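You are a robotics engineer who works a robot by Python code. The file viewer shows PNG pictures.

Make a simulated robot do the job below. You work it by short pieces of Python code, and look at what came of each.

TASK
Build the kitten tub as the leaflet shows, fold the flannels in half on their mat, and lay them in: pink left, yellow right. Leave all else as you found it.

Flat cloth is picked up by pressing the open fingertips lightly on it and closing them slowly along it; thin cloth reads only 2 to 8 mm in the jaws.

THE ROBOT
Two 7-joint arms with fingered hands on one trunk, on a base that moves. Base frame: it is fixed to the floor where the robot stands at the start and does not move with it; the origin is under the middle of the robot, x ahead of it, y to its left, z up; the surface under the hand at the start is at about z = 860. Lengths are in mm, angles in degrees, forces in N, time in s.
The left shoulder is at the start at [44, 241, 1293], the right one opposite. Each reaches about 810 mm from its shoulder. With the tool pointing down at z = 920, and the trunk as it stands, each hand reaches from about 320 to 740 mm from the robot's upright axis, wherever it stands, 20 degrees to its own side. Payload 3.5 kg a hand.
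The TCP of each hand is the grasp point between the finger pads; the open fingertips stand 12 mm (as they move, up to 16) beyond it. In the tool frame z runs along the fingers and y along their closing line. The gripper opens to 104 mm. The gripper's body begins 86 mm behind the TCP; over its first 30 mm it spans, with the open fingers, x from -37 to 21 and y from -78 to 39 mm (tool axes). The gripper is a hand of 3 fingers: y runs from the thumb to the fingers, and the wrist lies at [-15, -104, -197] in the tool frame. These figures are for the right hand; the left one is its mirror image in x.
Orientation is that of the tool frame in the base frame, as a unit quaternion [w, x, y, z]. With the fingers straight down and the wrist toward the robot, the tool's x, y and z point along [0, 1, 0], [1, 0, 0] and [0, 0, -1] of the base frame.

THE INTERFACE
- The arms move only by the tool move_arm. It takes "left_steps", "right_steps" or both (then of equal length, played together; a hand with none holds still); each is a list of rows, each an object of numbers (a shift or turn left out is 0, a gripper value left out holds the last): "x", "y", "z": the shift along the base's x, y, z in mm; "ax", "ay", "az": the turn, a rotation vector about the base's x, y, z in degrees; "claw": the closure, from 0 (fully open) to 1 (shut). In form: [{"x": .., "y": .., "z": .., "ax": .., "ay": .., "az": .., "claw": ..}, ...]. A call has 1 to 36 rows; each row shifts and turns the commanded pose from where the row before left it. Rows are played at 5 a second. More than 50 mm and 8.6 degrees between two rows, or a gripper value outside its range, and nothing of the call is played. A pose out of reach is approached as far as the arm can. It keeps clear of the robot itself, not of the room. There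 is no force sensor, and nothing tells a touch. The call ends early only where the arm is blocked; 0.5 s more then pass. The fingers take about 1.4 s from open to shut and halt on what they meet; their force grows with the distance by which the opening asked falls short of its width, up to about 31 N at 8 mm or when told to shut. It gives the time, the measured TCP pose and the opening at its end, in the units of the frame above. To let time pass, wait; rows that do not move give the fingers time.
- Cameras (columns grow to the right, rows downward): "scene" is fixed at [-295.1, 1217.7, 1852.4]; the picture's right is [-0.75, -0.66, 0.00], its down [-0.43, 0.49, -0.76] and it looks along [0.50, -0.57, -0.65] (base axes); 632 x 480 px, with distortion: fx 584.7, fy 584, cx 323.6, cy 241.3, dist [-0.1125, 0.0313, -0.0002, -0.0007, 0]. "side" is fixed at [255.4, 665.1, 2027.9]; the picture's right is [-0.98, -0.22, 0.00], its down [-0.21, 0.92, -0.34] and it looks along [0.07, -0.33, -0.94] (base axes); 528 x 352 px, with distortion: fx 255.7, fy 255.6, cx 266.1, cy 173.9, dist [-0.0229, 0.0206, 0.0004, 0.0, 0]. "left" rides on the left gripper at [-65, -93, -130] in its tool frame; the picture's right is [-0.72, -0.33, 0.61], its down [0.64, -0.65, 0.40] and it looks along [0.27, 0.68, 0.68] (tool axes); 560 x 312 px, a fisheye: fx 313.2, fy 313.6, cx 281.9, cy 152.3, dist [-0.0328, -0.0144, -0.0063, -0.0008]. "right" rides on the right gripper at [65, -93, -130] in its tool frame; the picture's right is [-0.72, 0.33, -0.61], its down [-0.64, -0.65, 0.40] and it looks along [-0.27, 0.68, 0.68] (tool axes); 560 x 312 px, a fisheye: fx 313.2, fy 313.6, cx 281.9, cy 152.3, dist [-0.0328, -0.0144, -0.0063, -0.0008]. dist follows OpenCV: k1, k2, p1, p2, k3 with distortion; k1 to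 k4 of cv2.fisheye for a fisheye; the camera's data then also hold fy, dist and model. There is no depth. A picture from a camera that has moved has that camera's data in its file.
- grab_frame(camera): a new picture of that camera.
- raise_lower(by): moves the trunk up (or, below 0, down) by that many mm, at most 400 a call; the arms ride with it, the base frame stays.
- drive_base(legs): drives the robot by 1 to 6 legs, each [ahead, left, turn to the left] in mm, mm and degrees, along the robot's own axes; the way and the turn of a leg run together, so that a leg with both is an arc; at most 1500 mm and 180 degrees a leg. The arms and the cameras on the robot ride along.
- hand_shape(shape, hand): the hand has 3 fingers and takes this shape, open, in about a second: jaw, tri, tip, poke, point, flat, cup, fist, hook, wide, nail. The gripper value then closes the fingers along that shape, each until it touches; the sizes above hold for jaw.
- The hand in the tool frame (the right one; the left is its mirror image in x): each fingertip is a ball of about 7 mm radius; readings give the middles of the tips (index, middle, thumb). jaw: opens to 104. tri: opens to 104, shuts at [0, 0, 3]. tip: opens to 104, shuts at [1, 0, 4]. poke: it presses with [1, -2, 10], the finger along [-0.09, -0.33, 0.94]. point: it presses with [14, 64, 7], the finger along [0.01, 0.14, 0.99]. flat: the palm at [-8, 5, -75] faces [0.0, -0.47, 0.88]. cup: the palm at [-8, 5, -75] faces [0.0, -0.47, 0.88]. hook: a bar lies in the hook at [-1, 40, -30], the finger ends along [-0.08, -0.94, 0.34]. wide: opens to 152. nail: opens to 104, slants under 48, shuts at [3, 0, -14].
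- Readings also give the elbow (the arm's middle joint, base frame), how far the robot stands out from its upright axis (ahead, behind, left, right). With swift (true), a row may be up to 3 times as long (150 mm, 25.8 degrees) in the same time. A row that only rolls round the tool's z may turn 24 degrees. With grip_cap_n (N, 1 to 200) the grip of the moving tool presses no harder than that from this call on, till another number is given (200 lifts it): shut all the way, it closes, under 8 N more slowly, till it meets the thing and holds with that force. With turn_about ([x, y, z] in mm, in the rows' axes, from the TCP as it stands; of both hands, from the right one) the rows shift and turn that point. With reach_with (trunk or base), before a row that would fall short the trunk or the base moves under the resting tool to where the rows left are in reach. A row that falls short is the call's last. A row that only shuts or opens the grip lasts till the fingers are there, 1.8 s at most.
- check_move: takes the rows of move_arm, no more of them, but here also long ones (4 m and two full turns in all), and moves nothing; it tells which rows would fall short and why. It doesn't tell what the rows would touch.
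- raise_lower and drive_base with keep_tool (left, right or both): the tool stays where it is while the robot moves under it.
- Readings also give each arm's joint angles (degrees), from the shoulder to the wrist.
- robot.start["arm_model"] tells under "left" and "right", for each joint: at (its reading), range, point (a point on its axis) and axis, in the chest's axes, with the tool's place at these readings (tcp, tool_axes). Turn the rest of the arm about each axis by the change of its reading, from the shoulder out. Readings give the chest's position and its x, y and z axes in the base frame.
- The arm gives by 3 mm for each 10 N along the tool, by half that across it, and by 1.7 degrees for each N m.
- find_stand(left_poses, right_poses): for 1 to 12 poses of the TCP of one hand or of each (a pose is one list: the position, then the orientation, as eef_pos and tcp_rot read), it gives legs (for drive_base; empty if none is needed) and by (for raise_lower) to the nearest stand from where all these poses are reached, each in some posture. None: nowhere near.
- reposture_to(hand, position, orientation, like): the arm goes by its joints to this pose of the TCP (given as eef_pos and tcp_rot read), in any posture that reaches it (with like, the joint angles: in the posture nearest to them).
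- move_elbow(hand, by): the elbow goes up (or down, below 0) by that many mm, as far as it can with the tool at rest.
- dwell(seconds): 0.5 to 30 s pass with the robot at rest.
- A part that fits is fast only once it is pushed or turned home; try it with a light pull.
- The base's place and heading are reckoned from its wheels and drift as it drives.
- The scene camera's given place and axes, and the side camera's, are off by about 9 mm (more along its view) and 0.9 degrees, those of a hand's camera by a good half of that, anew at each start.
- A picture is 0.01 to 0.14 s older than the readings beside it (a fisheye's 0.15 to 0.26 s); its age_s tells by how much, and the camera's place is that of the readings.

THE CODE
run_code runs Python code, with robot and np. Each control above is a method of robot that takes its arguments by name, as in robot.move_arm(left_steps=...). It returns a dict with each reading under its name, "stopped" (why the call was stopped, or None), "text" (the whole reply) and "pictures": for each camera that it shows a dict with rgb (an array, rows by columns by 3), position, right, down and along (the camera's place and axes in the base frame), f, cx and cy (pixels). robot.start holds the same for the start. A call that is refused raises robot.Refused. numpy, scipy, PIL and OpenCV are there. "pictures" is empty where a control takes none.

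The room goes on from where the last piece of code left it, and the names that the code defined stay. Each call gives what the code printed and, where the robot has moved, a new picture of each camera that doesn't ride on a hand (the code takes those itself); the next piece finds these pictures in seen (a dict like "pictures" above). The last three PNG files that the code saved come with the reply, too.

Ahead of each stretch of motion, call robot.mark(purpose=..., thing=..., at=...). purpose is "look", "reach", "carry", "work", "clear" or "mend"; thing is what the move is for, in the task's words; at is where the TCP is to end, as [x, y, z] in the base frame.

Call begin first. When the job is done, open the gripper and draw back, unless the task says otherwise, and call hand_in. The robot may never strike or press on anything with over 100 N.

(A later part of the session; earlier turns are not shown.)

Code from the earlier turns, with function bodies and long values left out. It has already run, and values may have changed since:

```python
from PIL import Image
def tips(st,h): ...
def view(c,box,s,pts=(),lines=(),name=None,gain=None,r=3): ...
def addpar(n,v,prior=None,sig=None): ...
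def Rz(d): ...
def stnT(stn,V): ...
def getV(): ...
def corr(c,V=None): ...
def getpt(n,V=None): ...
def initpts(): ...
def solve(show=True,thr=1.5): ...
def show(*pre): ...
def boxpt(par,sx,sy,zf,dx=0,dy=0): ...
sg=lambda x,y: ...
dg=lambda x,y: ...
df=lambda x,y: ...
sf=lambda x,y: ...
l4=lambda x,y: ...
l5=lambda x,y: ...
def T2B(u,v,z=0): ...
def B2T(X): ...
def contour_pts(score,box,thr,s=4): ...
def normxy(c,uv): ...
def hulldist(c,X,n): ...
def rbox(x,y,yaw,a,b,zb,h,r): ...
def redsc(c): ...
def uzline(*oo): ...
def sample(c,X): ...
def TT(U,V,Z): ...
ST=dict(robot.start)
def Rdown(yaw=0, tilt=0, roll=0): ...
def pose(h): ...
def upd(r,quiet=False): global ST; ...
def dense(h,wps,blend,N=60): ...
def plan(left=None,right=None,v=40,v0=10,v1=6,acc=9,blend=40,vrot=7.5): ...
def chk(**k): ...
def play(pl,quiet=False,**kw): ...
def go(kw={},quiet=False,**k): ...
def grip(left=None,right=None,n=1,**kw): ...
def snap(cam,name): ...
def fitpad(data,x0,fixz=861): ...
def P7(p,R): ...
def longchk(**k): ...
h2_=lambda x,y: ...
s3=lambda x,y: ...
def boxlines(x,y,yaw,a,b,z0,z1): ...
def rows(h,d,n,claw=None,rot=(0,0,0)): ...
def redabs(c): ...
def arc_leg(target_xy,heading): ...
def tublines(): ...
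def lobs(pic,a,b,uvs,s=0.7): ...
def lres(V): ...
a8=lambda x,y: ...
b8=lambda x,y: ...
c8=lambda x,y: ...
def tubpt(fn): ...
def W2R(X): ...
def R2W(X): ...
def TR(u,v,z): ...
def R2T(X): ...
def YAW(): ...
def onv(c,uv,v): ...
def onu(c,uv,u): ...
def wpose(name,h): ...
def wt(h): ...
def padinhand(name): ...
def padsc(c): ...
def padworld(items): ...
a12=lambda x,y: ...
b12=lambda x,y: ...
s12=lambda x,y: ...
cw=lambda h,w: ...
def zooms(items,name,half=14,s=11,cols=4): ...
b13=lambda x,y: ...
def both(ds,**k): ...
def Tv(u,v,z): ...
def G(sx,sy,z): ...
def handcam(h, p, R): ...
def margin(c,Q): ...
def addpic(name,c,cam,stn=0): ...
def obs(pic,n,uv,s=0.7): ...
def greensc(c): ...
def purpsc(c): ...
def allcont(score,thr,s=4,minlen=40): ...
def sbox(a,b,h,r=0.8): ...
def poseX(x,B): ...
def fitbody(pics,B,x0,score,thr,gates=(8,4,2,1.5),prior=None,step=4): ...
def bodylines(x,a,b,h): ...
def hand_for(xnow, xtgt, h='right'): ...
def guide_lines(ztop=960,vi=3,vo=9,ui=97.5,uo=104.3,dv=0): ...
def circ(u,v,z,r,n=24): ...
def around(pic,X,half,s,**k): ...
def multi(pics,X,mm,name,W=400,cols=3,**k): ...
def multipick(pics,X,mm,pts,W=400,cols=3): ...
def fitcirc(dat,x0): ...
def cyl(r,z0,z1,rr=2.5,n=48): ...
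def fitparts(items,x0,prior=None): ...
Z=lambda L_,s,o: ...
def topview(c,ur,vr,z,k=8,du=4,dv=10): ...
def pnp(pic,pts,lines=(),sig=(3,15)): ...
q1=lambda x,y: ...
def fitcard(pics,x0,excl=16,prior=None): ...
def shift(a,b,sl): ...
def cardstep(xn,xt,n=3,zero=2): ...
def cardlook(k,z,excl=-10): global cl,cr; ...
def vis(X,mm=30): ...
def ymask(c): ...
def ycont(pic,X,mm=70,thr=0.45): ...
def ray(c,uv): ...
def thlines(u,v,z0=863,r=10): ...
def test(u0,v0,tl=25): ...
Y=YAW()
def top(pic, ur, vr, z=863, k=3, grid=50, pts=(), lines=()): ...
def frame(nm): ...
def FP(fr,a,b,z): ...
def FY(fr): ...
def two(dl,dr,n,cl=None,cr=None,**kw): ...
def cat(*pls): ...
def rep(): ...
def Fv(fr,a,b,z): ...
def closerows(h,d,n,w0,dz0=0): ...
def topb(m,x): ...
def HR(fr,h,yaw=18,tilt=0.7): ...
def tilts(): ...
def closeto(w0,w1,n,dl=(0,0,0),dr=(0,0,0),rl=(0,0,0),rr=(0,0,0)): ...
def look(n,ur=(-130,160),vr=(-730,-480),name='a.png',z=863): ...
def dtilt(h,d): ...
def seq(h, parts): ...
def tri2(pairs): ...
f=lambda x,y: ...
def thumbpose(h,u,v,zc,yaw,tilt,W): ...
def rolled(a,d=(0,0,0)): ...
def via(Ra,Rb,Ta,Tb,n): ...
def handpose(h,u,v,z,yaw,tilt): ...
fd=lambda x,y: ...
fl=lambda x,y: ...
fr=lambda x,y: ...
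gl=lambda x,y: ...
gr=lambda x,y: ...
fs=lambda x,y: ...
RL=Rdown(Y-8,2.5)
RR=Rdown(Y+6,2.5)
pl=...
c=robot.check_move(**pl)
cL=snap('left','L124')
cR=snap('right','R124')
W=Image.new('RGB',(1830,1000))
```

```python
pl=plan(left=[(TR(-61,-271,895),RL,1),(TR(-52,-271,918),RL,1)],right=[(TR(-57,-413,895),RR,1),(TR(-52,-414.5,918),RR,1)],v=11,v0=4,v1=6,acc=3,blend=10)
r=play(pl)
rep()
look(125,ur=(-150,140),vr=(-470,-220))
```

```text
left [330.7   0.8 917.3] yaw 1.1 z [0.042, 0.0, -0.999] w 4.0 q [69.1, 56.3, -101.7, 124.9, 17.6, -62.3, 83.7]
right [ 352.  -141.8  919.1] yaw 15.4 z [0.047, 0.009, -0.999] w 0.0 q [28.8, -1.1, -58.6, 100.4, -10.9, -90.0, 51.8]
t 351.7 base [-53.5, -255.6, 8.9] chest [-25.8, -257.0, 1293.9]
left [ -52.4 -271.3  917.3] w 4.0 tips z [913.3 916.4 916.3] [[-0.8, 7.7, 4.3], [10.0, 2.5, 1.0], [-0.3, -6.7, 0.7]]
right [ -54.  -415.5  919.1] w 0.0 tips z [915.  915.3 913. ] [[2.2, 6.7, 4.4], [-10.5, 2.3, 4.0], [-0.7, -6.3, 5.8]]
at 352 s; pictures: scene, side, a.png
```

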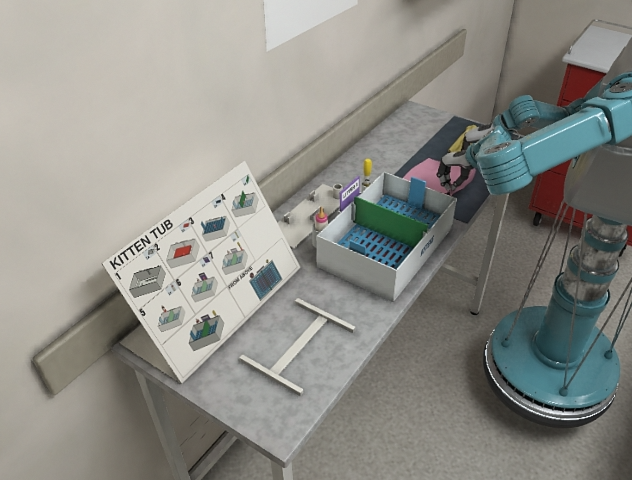

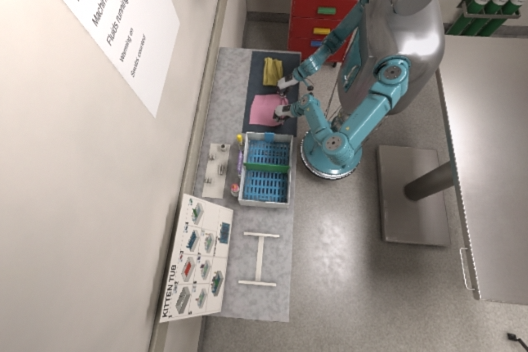

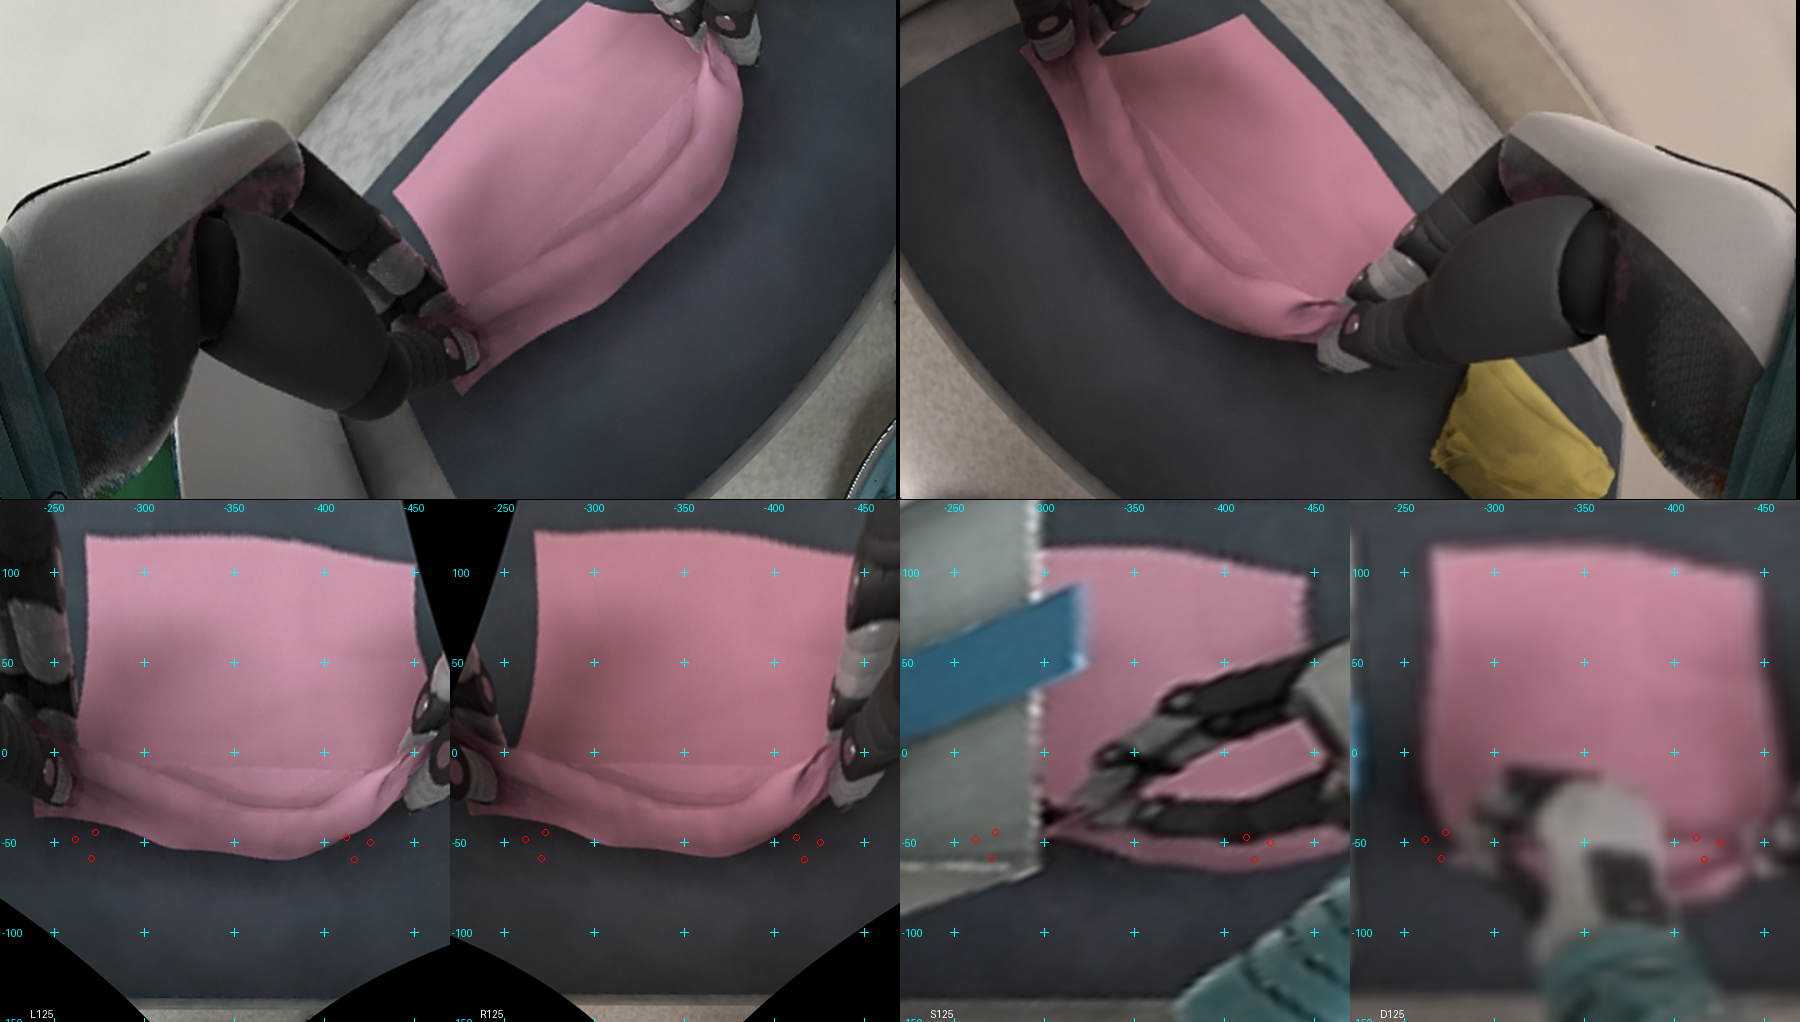

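```python
pl=plan(left=[(TR(-25,-270,985),RL,1),(TR(-52,-269,1090),RL,1)],right=[(TR(-25,-418,985),RR,1),(TR(-52,-420,1090),RR,1)],v=19,v0=7,v1=5,acc=4,blend=50)
r=play(pl)
rep()
cL=snap('left','L126'); cR=snap('right','R126'); cS=snap('scene','S126'); cD=snap('side','D126')
cL=snap('left','L126'); cR=snap('right','R126')
W=Image.new('RGB',(1800,1500))
W.paste(view(cL,(260,0,540,280),3.2),(0,0)); W.paste(view(cR,(30,0,310,280),3.2),(900,0))
W.paste(view(cS,(410,130,510,210),7),(0,910)); W.paste(view(cD,(240,60,340,140),7),(900,910))
W.save('a.png')
```

```text
left [ 331.9    3.3 1089.9] yaw 1.1 z [0.042, 0.0, -0.999] w 4.0 q [92.0, 62.3, -90.5, 137.7, 50.4, -75.4, 72.9]
right [ 356.8 -146.  1087.7] yaw 15.3 z [0.042, 0.016, -0.999] w 0.0 q [58.9, -0.2, -61.7, 111.9, 17.3, -114.7, 64.3]
t 354.5 base [-53.6, -255.6, 8.9] chest [-26.0, -256.1, 1294.4]
left [ -50.9 -269.  1089.9] w 4.0 tips z [1085.9 1089.  1088.9] [[-0.8, 7.7, 4.3], [10.0, 2.5, 1.0], [-0.3, -6.7, 0.7]]
right [ -49.9 -420.4 1087.7] w 0.0 tips z [1083.6 1083.8 1081.6] [[2.2, 6.7, 4.4], [-10.5, 2.3, 4.0], [-0.7, -6.3, 5.8]]
at 357 s; pictures: scene, side, a.png
```

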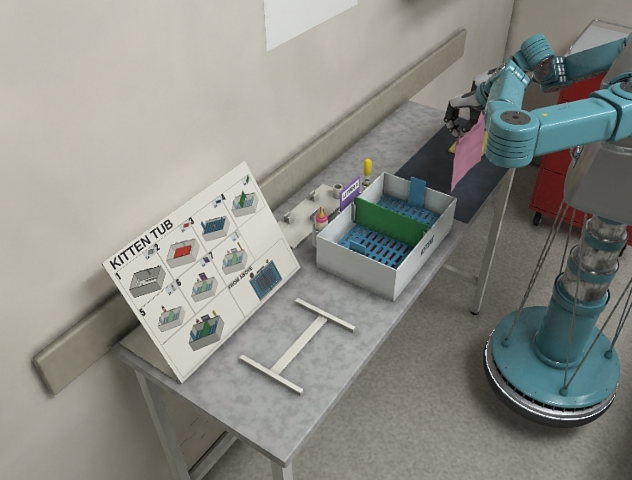

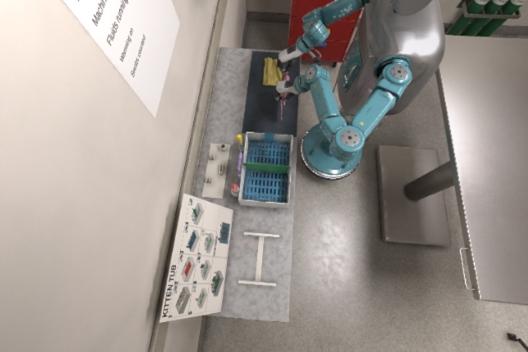

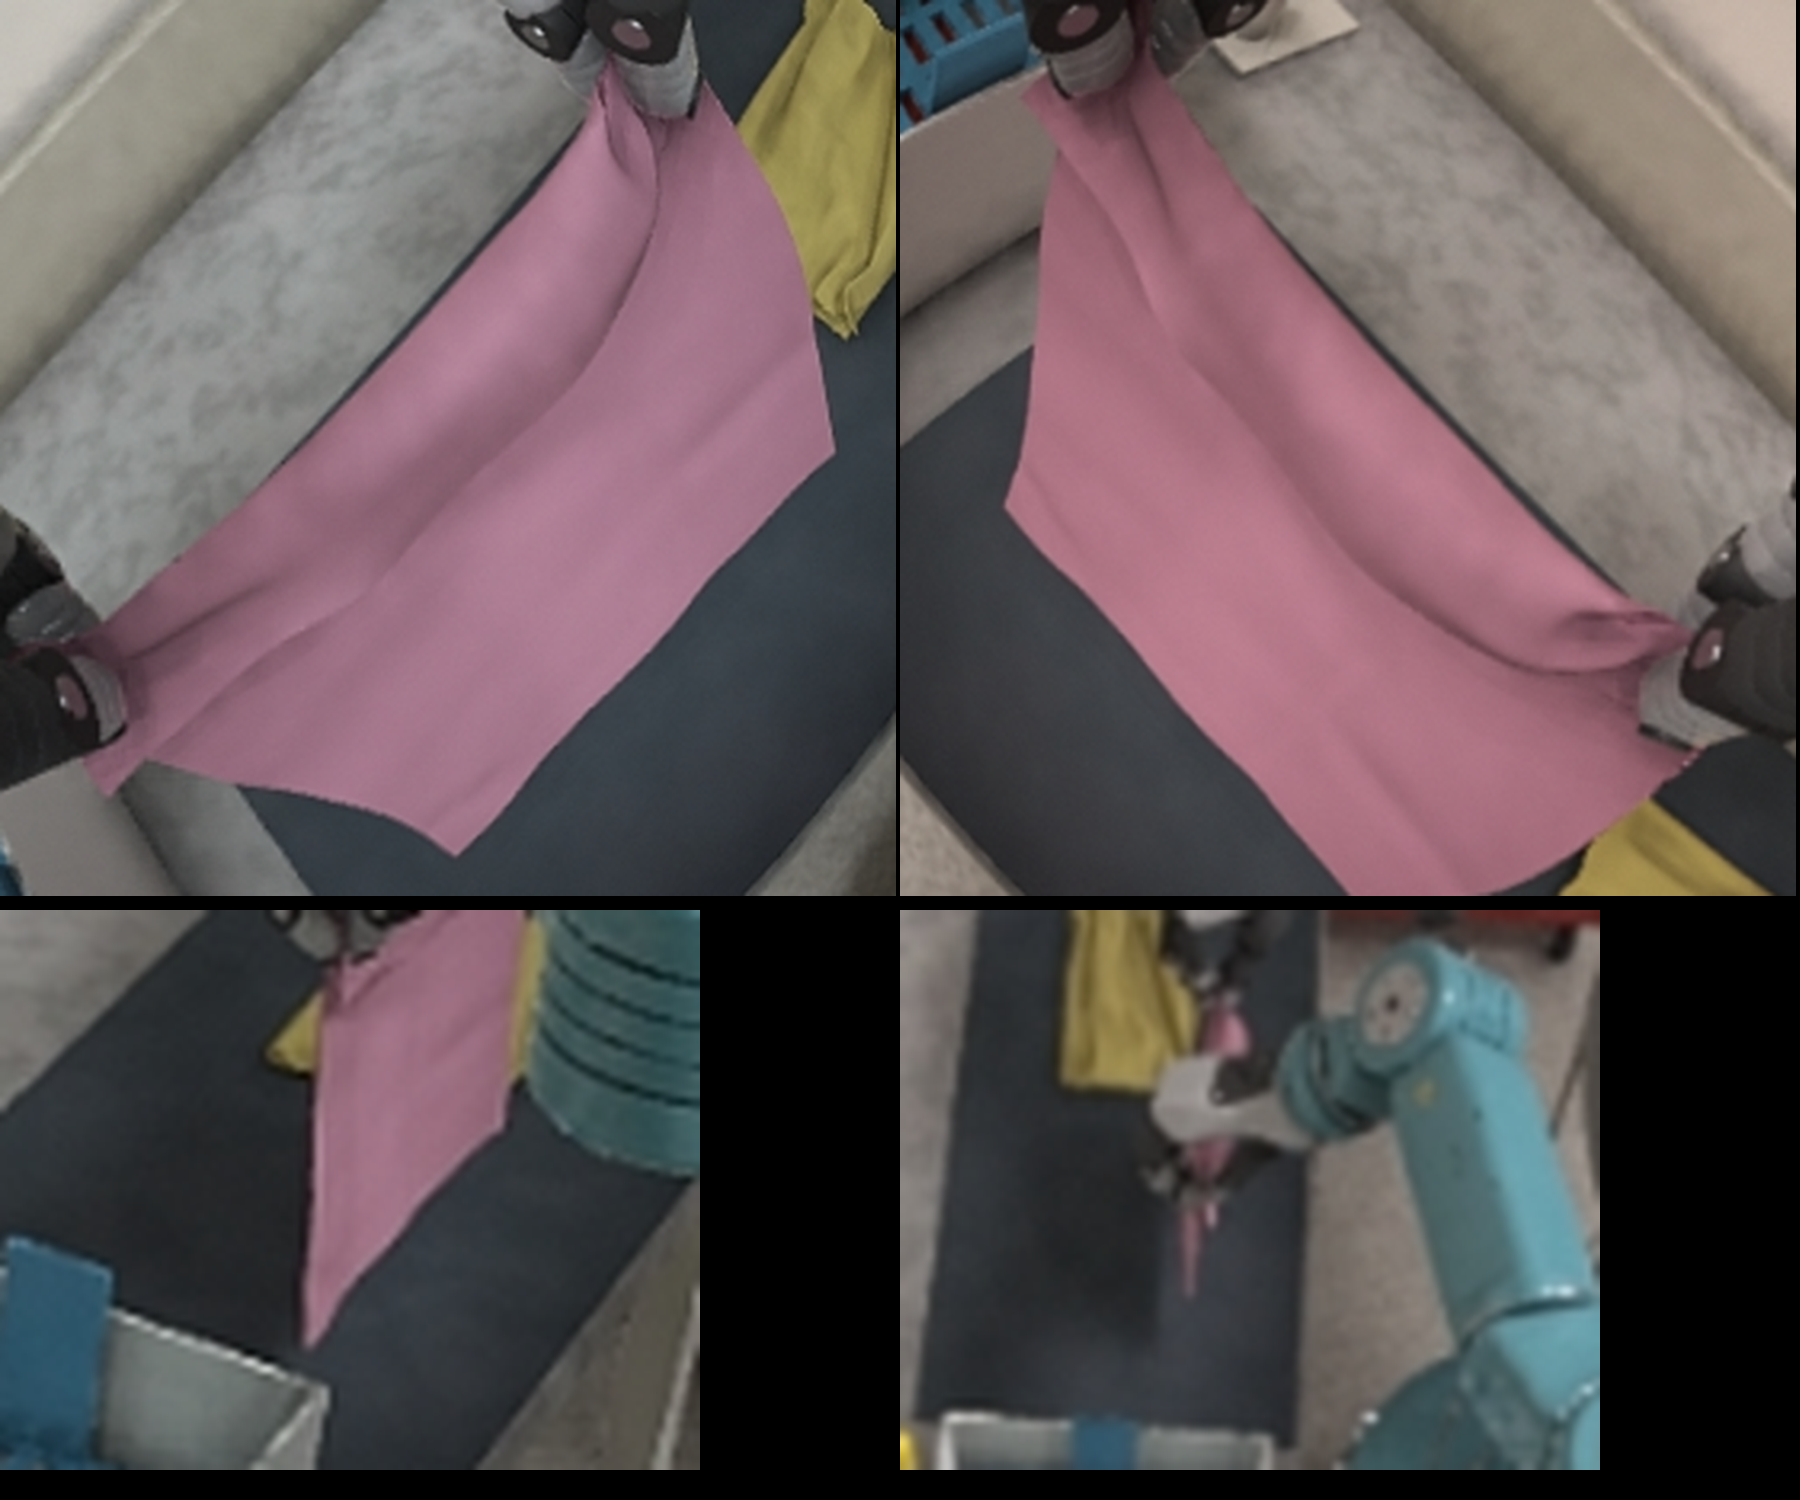

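```python
fl=lambda x,y:(260+x/3.2-0.5,0+y/3.2-0.5); fr=lambda x,y:(30+(x-900)/3.2-0.5,0+y/3.2-0.5)
fs=lambda x,y:(410+x/7-0.5,130+(y-910)/7-0.5); fd=lambda x,y:(240+(x-900)/7-0.5,60+(y-910)/7-0.5)
print('BL LS',tri2([('L126',fl(457,857)),('S126',fs(308,1350))]),'RS',tri2([('R126',fr(1004,505)),('S126',fs(308,1350))]))
print('BR LS',tri2([('L126',fl(835,454)),('S126',fs(501,1128))]))
print('flapL',tri2([('L126',fl(108,797)),('R126',fr(1021,95))]))
```

```text
BL LS (array([ -61.6, -269.8,  898.1]), 1.2) RS (array([ -58.4, -270.8,  898.2]), 4.2)
BR LS (array([ -72.4, -446.4,  912.7]), 0.6)
flapL (array([ -57.7, -252.1, 1063.7]), 0.5)
at 357 s; pictures: none, as the robot has not moved
```

```python
robot.mark(purpose='work',thing='pink flannel',at=[float(x) for x in TR(80,-269,934)])
pl=plan(left=[(TR(-49,-269,1066),RL,1),(TR(-25,-269,1042),RL,1),(TR(81,-269,935),RL,1)],right=[(TR(-47,-419.5,1047),RR,1),(TR(-22,-419.5,1023),RR,1),(TR(83,-419.5,916),RR,1)],v=15,v0=6,v1=5,acc=4,blend=12)
print(len(pl['left_steps']))
c=robot.check_move(**pl); print(c['text'][:100])
r=play(pl)
rep()
look(127,ur=(-130,160),vr=(-470,-220))
```

```text
17
every row is in reach
left fingertips at the last pose, as now bent (base frame): [[469.0, 22.0, 933
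left [461.7  22.8 934.8] yaw 0.8 z [0.049, 0.005, -0.999] w 3.9 q [76.2, 44.8, -97.1, 97.0, 36.3, -50.2, 66.7]
right [ 486.6 -124.   918.6] yaw 14.8 z [0.044, 0.014, -0.999] w 0.0 q [59.8, 0.4, -75.4, 68.9, 18.2, -69.7, 64.9]
t 360.4 base [-53.6, -255.6, 8.9] chest [-26.2, -256.2, 1294.7]
left [  80.4 -270.3  934.8] w 3.9 tips z [930.9 934.  933.8] [[-0.8, 7.7, 4.3], [10.0, 2.5, 1.0], [-0.3, -6.7, 0.7]]
right [  81.7 -419.2  918.6] w 0.0 tips z [914.5 914.7 912.5] [[2.2, 6.7, 4.4], [-10.5, 2.3, 4.0], [-0.7, -6.3, 5.8]]
at 360 s; pictures: scene, side, a.png
```

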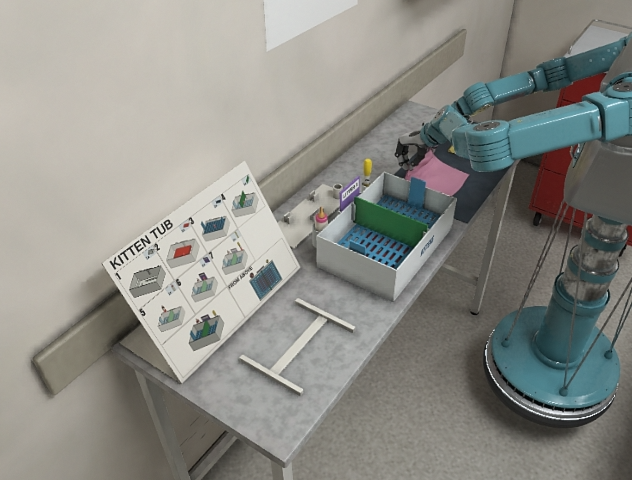

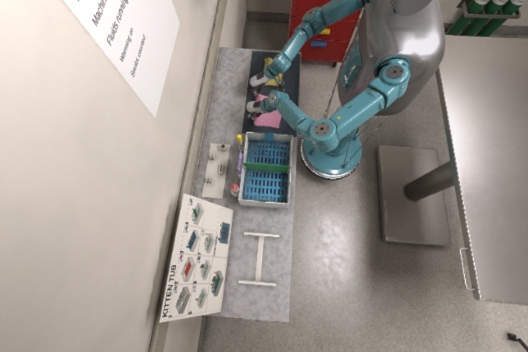

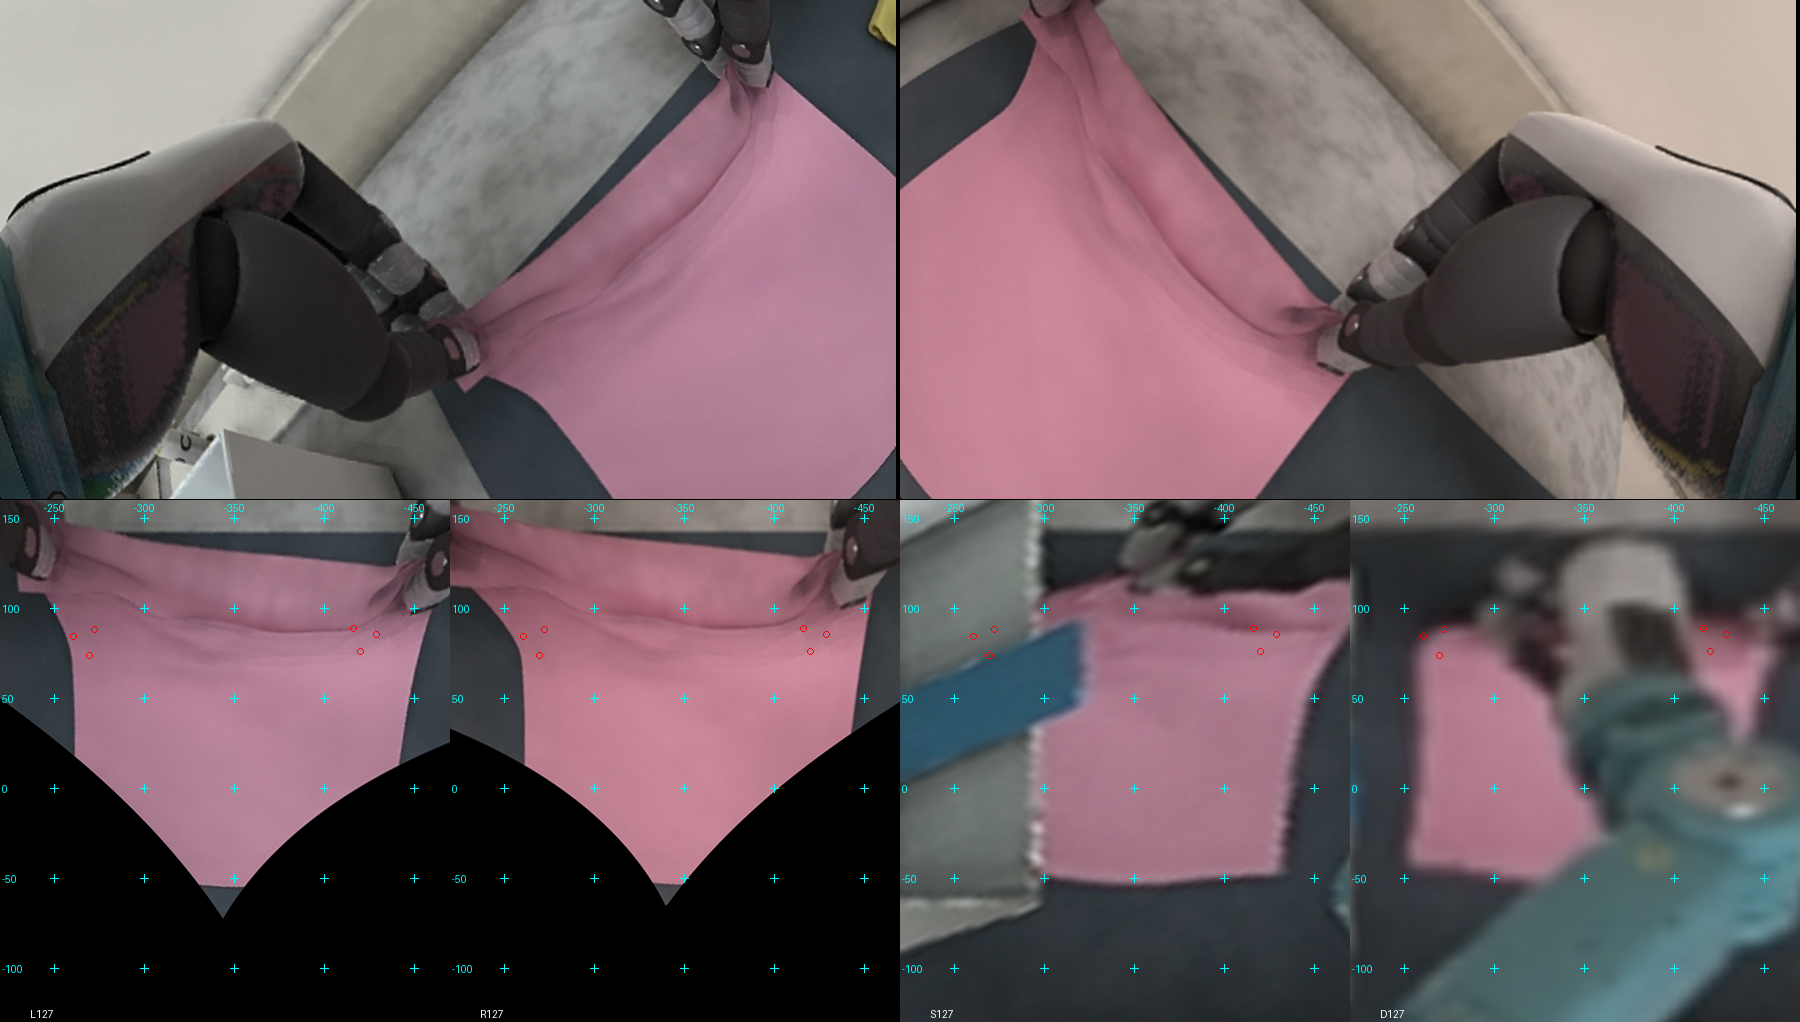

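```python
robot.mark(purpose='work',thing='pink flannel',at=[float(x) for x in TR(2,-269,900)])
pl=plan(left=[(TR(58,-269,933),RL,1),(TR(26,-269,918),RL,1),(TR(3,-268.5,901),RL,1)],right=[(TR(62,-419,917),RR,1),(TR(38,-419,910),RR,1),(TR(19,-418.5,901),RR,1)],v=11,v0=6,v1=4,acc=4,blend=15)
print(len(pl['left_steps']))
r=play(pl)
rep()
look(128,ur=(-130,160),vr=(-470,-220))
W=Image.new('RGB',(1830,1020))
W.paste(view(snap('left','L128'),(270,0,530,290),3.5),(0,0)); W.paste(view(snap('right','R128'),(20,10,300,310),3.3),(915,0))
W.save('b.png')
```

```text
9
left [385.   12.5 901. ] yaw 1.5 z [0.042, -0.002, -0.999] w 3.9 q [68.8, 51.5, -98.9, 111.6, 22.2, -55.0, 78.6]
right [ 422.8 -132.7  901.8] yaw 15.3 z [0.037, 0.012, -0.999] w 0.0 q [54.5, 4.8, -79.0, 83.8, 13.3, -77.5, 71.7]
t 362.6 base [-53.6, -255.6, 8.9] chest [-26.0, -256.2, 1294.1]
left [   3.  -268.4  901. ] w 3.9 tips z [897.  900.1 900. ] [[-0.8, 7.7, 4.3], [10.0, 2.5, 1.0], [-0.3, -6.7, 0.7]]
right [  17.4 -417.7  901.8] w 0.0 tips z [897.7 897.9 895.8] [[2.2, 6.7, 4.4], [-10.5, 2.3, 4.0], [-0.7, -6.3, 5.8]]
at 363 s; pictures: scene, side, a.png, b.png
```

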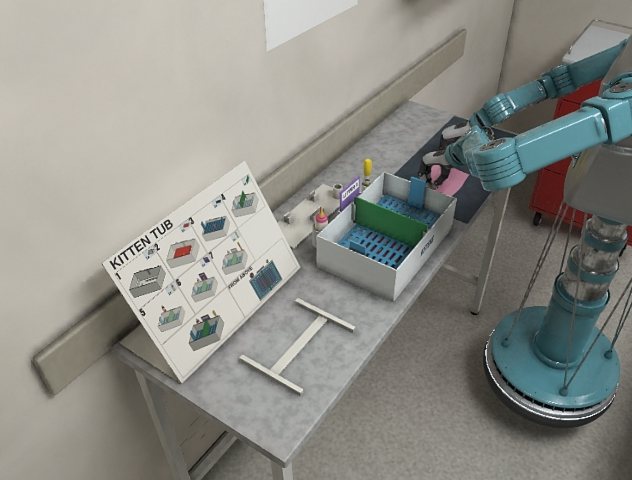

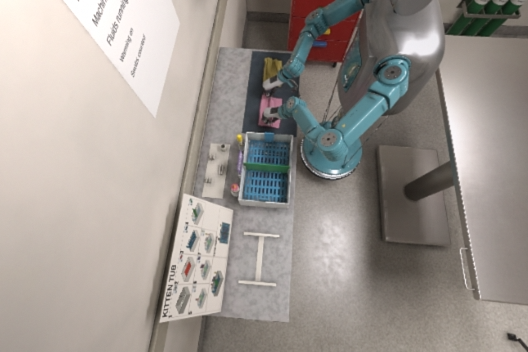

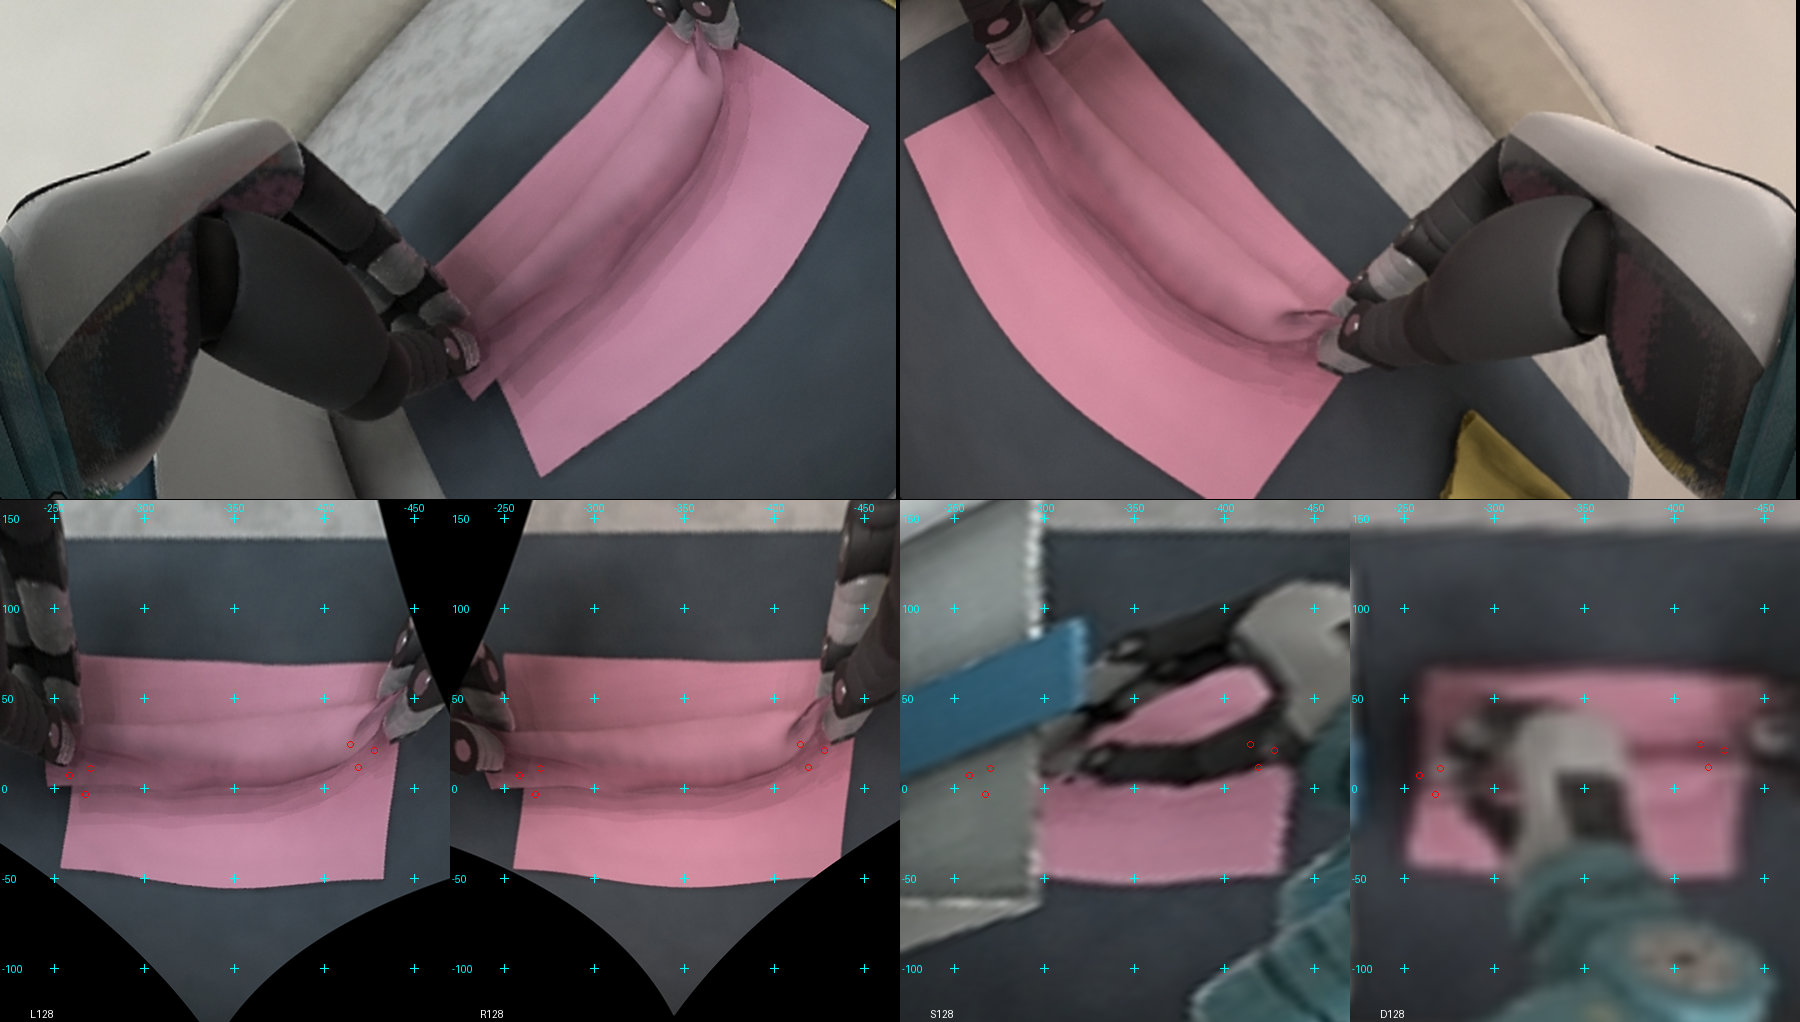

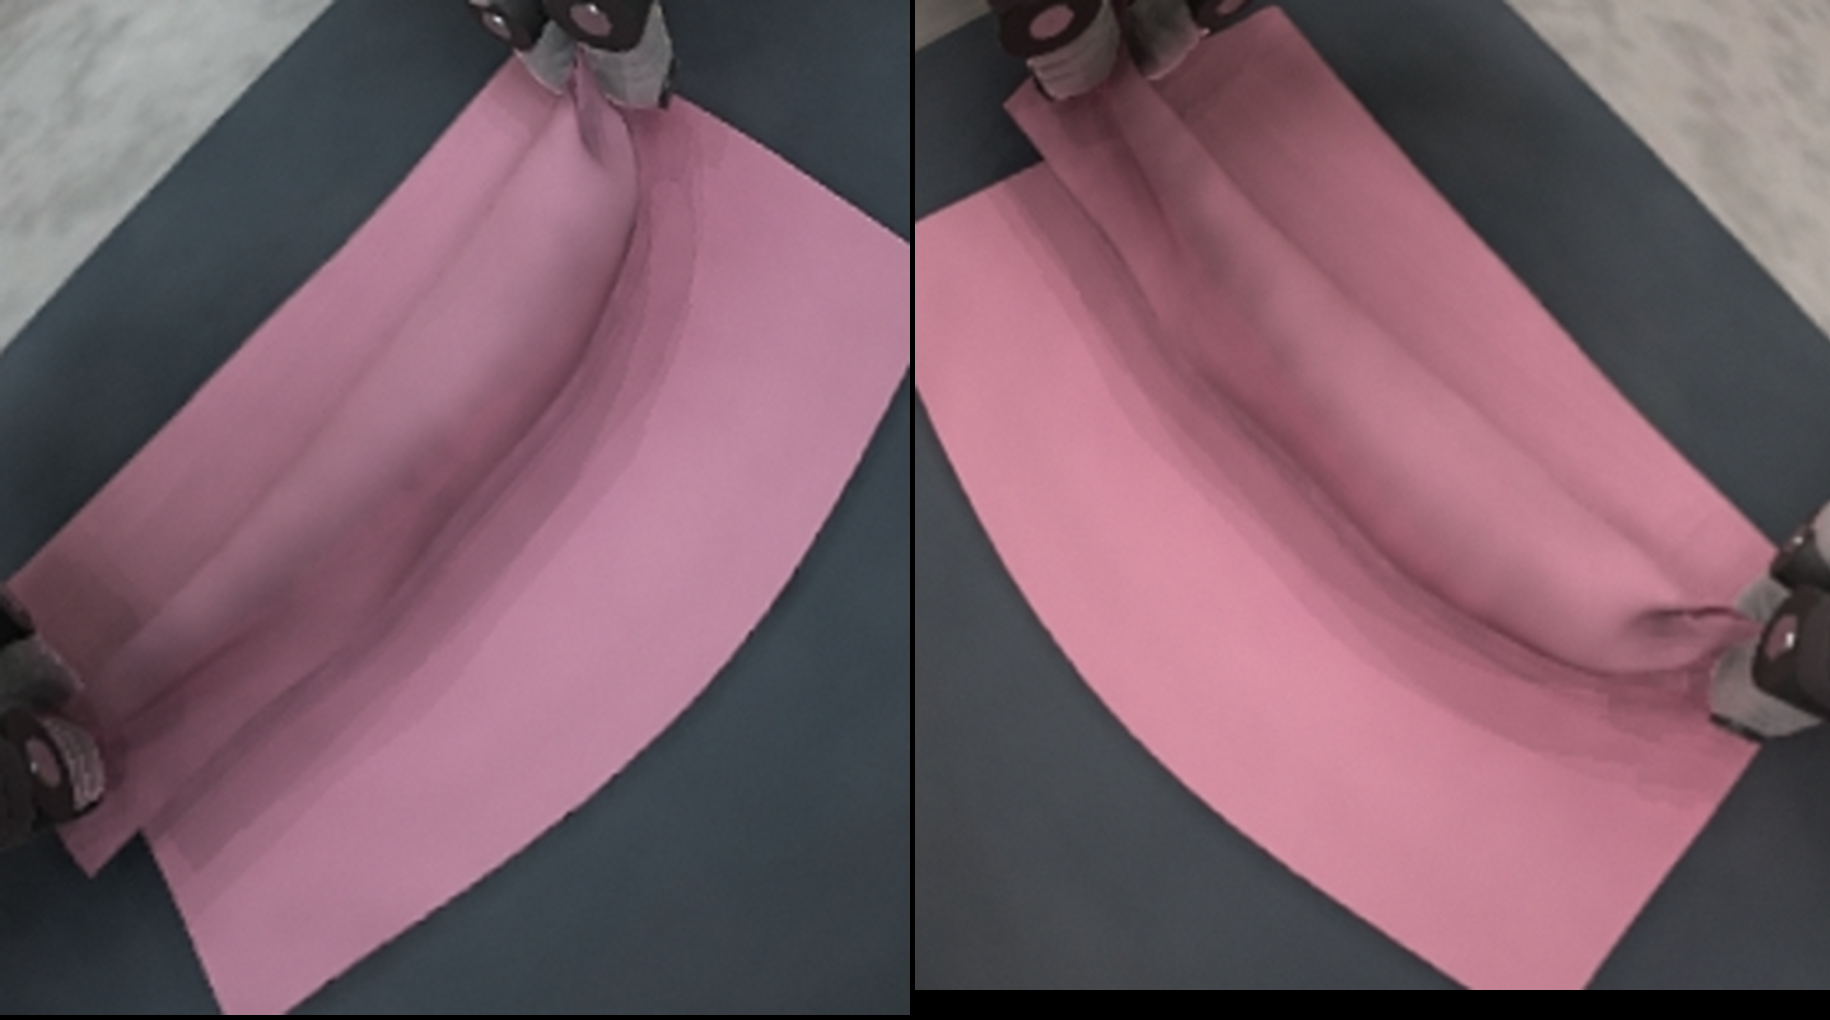

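```python
robot.mark(purpose='work',thing='pink flannel',at=[float(x) for x in TR(2,-270,881)])
pl=plan(left=[(TR(-8,-269.5,902),RL,1),(TR(-1,-270,889),RL,1),(TR(0,-270,880.5),RL,1)],right=[(TR(4,-419,903),RR,1),(TR(12,-420,890),RR,1),(TR(13,-420,882),RR,1)],v=7,v0=5,v1=3,acc=4,blend=2)
print(len(pl['left_steps']))
r=play(pl)
rep()
look(129,ur=(-130,160),vr=(-470,-220))
W=Image.new('RGB',(1830,1020))
W.paste(view(snap('left','L129'),(270,0,550,300),3.25),(0,0)); W.paste(view(snap('right','R129'),(20,10,300,310),3.25),(915,0))
W.save('b.png')
```

```text
6
left [381.7  11.9 883.3] yaw 0.8 z [0.042, -0.003, -0.999] w 3.9 q [66.0, 50.5, -98.8, 109.4, 19.4, -53.3, 79.4]
right [ 419.7 -135.7  880. ] yaw 14.8 z [0.045, 0.003, -0.999] w 0.0 q [52.5, 4.5, -79.9, 81.8, 10.8, -75.7, 72.8]
t 364.3 base [-53.6, -255.6, 8.9] chest [-26.0, -256.1, 1294.1]
left [  -0.3 -268.4  883.3] w 3.9 tips z [879.3 882.4 882.3] [[-0.8, 7.7, 4.3], [10.0, 2.5, 1.0], [-0.3, -6.7, 0.7]]
right [  13.8 -420.2  880. ] w 0.0 tips z [875.9 876.2 873.9] [[2.2, 6.7, 4.4], [-10.5, 2.3, 4.0], [-0.7, -6.3, 5.8]]
at 364 s; pictures: scene, side, a.png, b.png
```

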